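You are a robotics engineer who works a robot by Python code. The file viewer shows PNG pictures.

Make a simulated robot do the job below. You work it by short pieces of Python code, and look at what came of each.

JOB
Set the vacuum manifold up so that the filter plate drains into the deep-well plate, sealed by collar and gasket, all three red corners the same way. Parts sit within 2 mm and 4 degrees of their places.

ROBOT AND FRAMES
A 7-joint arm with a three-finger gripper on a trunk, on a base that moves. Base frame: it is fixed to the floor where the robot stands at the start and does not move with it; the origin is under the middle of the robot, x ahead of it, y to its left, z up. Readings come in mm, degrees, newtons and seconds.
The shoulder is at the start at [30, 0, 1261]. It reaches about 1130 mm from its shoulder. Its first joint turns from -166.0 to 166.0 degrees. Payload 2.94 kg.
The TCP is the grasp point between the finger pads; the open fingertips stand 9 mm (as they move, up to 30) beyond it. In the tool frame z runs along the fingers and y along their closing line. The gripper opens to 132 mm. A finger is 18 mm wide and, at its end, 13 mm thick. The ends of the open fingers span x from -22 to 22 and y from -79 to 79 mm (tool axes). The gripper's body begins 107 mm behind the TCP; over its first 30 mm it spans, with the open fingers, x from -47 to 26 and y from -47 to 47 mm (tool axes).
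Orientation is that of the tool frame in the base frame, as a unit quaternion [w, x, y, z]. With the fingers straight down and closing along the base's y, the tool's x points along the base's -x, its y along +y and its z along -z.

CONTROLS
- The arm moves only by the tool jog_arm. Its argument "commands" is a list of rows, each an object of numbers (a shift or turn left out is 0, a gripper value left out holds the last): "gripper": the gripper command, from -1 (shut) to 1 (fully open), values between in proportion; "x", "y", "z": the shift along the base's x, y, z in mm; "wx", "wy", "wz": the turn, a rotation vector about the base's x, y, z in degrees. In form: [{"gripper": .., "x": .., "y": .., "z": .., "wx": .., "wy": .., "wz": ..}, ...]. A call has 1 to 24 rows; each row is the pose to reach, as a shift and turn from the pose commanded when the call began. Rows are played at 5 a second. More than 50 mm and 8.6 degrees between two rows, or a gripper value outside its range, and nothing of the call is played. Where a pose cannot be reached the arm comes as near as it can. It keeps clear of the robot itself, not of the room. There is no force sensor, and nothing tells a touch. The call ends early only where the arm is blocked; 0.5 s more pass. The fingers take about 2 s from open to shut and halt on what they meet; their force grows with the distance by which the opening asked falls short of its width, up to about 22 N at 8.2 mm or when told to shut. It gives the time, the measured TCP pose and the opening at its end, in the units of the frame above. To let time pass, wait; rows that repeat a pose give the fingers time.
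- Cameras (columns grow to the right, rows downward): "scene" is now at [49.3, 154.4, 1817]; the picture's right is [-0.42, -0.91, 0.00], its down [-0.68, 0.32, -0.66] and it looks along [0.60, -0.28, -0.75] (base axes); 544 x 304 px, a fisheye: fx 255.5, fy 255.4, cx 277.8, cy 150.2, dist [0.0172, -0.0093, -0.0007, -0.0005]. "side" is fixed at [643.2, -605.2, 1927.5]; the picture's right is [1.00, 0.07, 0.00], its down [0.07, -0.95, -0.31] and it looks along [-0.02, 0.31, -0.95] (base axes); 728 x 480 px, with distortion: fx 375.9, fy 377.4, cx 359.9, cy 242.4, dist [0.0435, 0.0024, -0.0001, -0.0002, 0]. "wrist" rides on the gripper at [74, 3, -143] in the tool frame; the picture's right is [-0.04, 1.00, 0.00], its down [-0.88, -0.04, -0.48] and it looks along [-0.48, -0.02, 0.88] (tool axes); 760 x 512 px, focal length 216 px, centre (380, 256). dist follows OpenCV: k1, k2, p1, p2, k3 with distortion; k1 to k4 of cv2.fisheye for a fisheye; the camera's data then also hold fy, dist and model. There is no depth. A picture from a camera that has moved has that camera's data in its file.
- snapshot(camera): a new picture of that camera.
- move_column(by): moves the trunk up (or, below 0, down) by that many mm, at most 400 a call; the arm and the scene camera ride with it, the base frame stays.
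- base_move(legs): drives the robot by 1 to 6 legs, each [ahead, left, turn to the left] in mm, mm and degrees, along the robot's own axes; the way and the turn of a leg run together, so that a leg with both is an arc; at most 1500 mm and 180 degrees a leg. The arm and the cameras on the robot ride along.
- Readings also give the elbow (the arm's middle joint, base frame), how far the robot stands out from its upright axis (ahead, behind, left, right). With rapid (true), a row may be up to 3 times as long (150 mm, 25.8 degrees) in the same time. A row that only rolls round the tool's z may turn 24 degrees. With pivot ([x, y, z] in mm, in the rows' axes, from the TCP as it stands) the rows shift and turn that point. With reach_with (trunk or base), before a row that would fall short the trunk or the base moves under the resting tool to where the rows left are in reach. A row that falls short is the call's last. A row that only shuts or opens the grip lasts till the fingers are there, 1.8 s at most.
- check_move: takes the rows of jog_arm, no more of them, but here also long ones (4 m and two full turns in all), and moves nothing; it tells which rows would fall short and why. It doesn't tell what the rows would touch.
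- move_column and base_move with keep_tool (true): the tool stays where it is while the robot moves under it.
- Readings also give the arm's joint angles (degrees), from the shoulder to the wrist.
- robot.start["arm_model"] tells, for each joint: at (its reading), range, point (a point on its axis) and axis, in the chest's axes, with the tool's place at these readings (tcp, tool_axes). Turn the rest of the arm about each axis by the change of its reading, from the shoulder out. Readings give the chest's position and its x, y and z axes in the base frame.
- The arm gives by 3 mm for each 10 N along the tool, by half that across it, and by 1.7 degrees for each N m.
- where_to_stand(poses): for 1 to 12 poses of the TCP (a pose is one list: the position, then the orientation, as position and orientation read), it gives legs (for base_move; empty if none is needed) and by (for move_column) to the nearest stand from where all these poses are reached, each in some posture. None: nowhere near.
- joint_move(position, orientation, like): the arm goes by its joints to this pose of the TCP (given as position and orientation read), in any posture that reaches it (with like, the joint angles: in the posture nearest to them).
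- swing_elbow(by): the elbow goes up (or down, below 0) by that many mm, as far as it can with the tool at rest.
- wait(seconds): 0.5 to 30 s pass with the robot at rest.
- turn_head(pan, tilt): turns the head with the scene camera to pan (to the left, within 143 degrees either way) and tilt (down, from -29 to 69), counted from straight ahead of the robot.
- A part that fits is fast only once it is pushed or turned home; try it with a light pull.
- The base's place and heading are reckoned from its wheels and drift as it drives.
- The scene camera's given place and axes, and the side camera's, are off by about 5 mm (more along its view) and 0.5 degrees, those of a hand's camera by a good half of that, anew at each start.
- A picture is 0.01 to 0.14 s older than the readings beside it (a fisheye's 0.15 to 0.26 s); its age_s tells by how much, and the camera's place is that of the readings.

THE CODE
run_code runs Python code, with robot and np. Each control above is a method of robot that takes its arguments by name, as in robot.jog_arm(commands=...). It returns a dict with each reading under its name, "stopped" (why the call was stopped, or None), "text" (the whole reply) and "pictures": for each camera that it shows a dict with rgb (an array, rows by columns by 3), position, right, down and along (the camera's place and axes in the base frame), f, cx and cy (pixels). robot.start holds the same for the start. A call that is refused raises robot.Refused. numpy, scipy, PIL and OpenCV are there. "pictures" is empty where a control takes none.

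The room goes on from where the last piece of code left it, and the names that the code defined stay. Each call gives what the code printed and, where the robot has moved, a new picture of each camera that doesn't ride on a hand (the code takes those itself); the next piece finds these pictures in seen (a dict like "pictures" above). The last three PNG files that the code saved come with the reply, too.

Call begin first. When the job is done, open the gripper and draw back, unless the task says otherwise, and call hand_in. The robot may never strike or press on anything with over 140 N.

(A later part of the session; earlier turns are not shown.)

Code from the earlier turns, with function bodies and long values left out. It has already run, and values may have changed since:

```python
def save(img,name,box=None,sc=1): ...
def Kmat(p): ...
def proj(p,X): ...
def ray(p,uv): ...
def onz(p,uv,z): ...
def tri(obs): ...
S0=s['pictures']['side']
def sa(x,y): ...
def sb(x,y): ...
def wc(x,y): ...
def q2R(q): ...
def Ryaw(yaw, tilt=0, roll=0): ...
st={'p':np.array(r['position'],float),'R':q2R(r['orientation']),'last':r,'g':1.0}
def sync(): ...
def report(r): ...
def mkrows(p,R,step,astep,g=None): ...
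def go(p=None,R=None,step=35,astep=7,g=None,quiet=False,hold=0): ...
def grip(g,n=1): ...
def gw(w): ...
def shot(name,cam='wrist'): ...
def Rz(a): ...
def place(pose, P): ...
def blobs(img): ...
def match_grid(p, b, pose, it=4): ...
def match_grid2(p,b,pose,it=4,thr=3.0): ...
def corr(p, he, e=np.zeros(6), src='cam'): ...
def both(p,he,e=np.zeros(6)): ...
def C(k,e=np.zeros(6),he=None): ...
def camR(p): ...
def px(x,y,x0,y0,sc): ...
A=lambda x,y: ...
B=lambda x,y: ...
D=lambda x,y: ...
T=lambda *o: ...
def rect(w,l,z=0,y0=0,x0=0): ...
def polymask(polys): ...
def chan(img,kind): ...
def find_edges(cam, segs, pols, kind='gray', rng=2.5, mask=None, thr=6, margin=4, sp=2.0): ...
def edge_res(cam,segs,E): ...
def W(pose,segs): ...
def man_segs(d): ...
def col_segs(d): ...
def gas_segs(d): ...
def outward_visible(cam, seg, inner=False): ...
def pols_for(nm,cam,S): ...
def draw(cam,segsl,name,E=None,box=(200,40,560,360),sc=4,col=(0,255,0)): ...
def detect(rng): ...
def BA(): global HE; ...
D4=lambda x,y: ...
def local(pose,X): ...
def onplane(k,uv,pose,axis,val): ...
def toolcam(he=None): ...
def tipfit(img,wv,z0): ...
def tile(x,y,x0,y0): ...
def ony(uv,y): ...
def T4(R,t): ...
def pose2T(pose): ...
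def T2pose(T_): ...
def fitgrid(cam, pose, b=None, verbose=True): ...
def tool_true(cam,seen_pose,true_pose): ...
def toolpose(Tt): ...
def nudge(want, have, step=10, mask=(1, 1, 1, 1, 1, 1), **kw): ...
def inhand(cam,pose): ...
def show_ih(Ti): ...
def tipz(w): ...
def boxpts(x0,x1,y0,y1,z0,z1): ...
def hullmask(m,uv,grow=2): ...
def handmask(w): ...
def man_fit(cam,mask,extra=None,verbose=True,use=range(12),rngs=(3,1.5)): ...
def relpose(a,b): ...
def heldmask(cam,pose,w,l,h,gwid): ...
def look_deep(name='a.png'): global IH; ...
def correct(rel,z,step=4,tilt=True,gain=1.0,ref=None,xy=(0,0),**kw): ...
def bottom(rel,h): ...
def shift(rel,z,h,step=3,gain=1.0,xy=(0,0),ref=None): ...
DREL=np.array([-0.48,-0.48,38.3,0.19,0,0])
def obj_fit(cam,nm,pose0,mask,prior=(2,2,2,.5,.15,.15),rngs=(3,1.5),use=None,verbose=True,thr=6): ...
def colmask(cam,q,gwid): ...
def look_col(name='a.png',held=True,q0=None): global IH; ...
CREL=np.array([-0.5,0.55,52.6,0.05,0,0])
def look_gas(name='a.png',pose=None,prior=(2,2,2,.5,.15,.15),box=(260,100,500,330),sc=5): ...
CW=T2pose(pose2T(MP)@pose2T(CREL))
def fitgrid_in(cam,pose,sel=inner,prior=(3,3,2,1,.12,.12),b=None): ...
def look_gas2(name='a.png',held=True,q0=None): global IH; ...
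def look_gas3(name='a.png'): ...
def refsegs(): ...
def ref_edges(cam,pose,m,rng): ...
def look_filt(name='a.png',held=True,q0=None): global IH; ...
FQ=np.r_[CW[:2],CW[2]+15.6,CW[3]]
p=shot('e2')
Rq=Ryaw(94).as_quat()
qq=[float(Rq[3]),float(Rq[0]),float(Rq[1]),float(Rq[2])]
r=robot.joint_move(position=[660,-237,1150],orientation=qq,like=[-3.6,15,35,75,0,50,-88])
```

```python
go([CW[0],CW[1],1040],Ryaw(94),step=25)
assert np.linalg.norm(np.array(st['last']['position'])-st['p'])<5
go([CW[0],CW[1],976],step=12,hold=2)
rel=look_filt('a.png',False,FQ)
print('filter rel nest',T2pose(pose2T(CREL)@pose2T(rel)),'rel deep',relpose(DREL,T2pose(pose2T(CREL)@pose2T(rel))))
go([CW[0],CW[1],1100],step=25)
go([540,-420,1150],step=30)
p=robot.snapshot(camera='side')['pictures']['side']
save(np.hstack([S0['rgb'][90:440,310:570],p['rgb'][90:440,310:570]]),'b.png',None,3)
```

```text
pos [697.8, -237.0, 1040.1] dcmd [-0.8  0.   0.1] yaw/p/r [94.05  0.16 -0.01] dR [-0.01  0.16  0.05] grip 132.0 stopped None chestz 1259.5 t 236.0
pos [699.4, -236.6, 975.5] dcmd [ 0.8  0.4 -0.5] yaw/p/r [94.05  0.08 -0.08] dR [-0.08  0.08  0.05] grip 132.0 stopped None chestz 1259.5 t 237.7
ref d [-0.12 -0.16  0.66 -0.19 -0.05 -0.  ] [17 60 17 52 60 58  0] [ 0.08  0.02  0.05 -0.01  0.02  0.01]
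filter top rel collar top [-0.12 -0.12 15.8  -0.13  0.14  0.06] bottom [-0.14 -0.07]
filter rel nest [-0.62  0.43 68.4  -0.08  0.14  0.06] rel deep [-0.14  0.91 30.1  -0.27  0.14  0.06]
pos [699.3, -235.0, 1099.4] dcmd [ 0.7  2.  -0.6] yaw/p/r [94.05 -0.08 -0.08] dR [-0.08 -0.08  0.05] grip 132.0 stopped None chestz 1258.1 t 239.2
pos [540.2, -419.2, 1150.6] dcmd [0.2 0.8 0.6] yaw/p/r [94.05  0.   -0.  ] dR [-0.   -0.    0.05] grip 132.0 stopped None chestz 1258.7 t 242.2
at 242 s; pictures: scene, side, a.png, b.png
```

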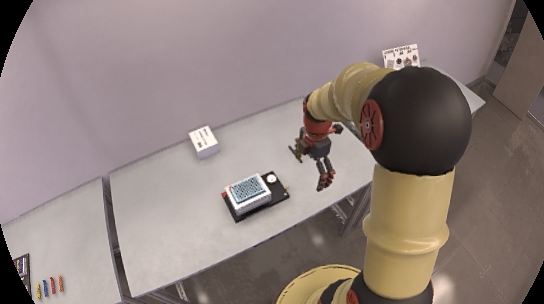

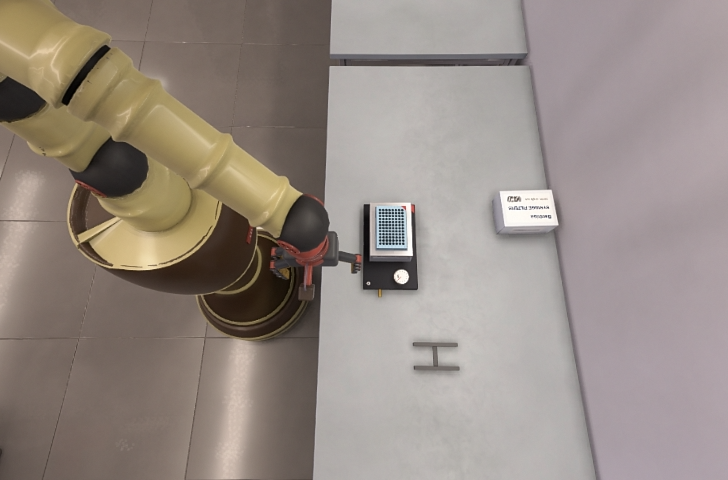

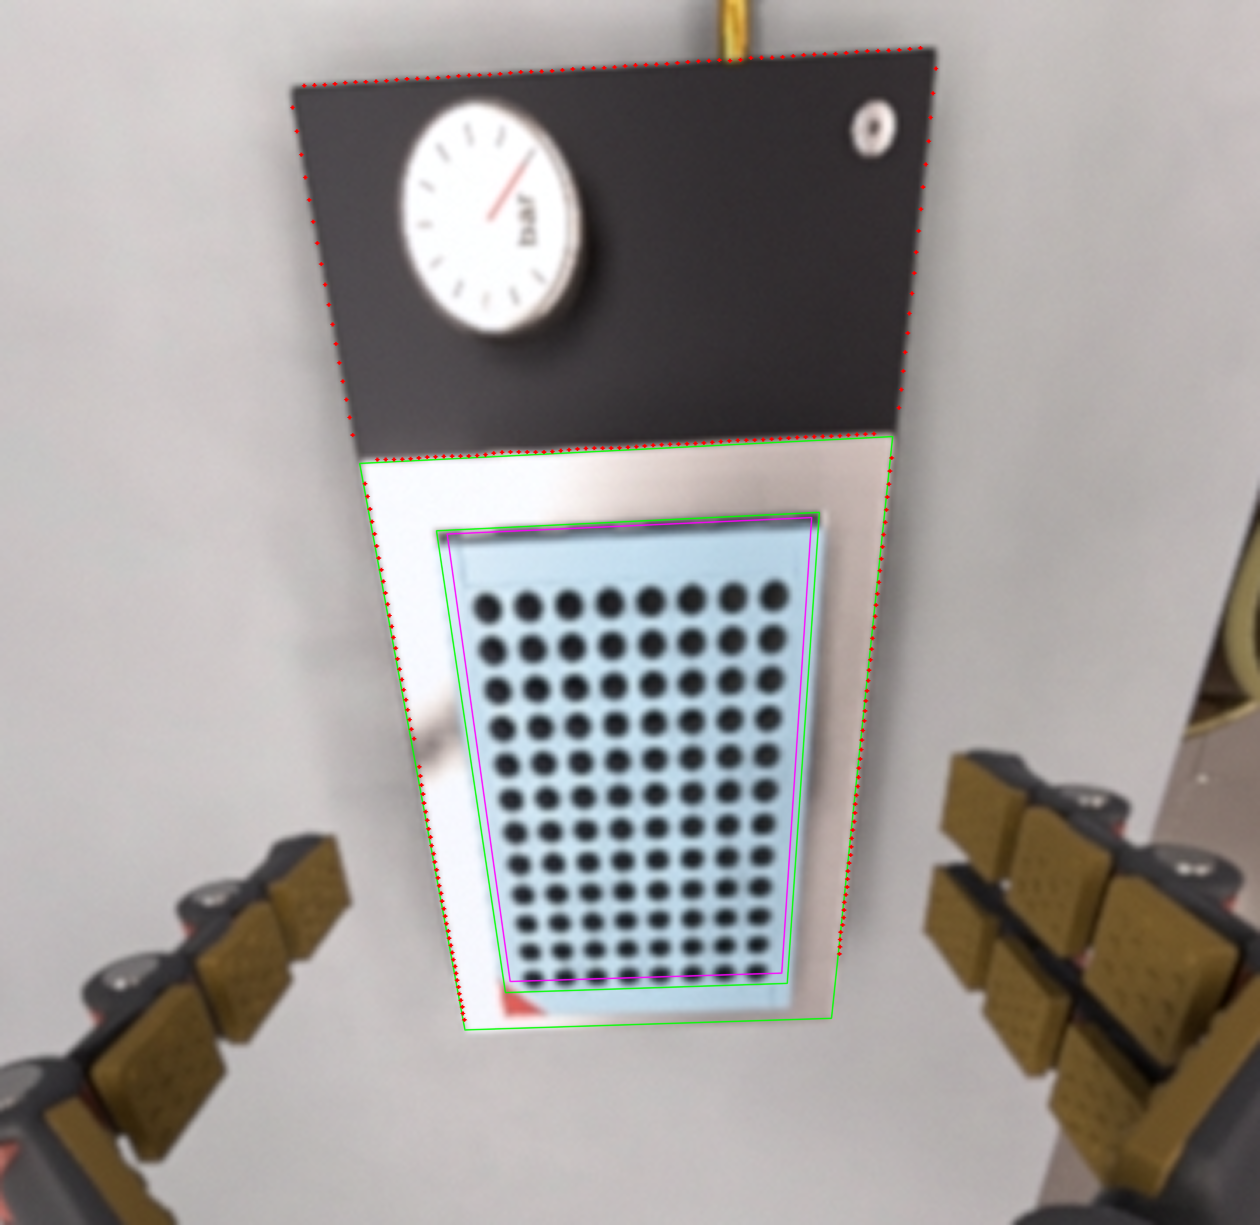

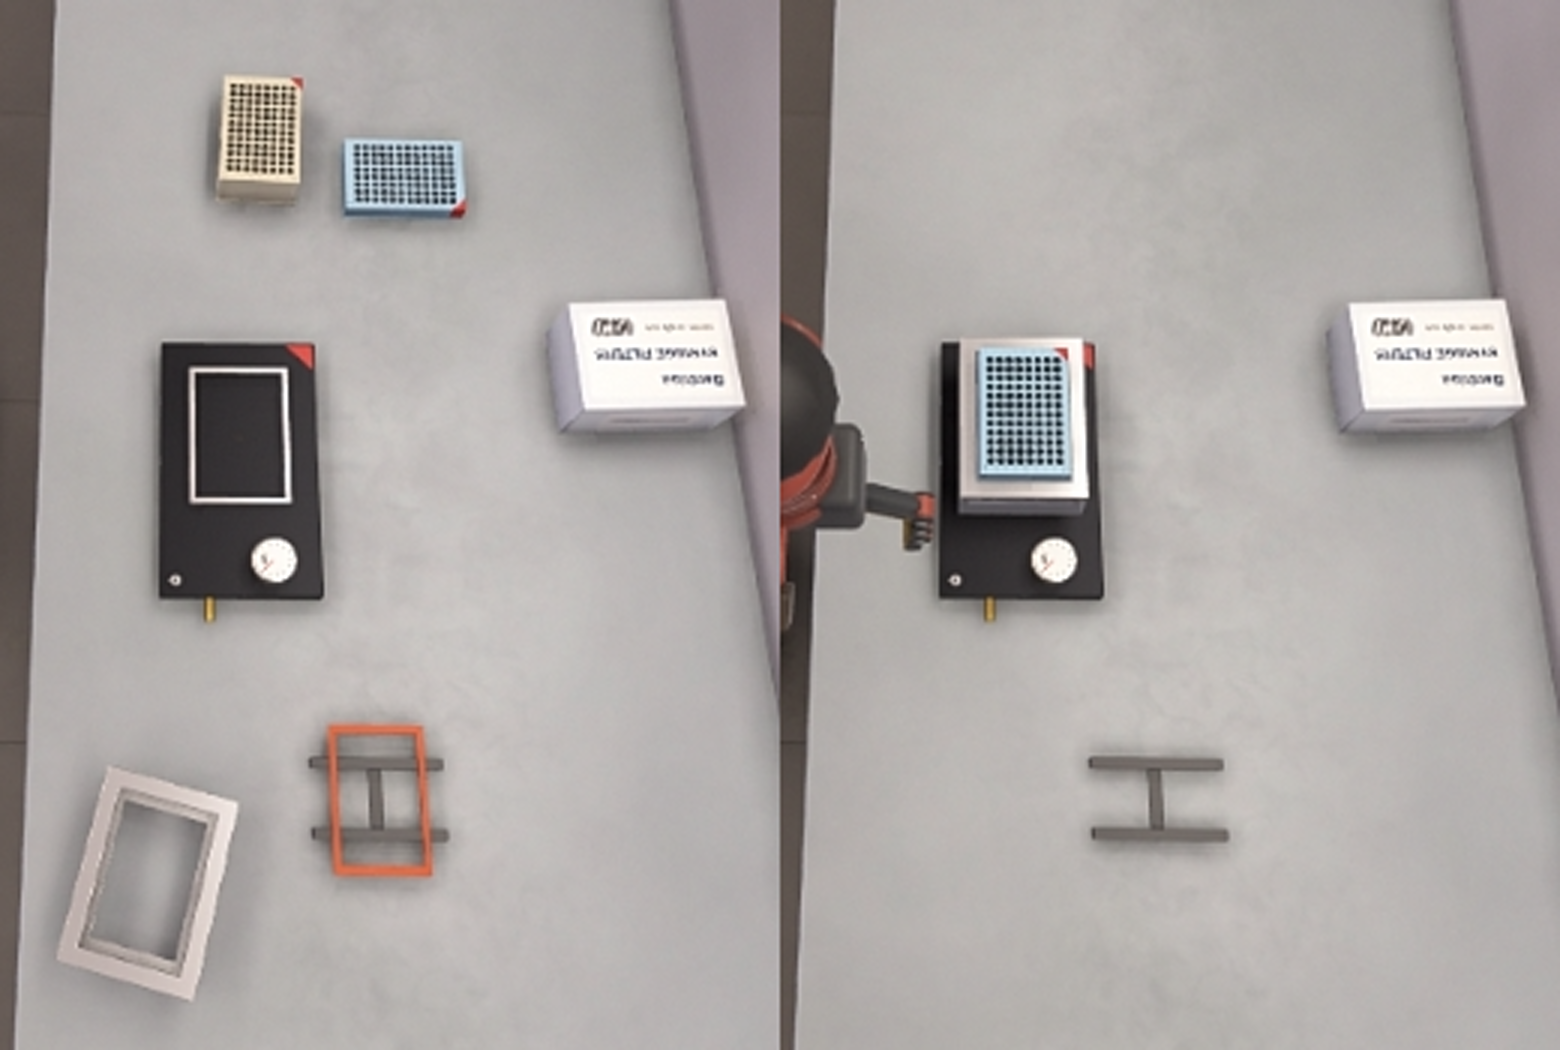

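Request:
hand_in()

```text
Handed in.
```

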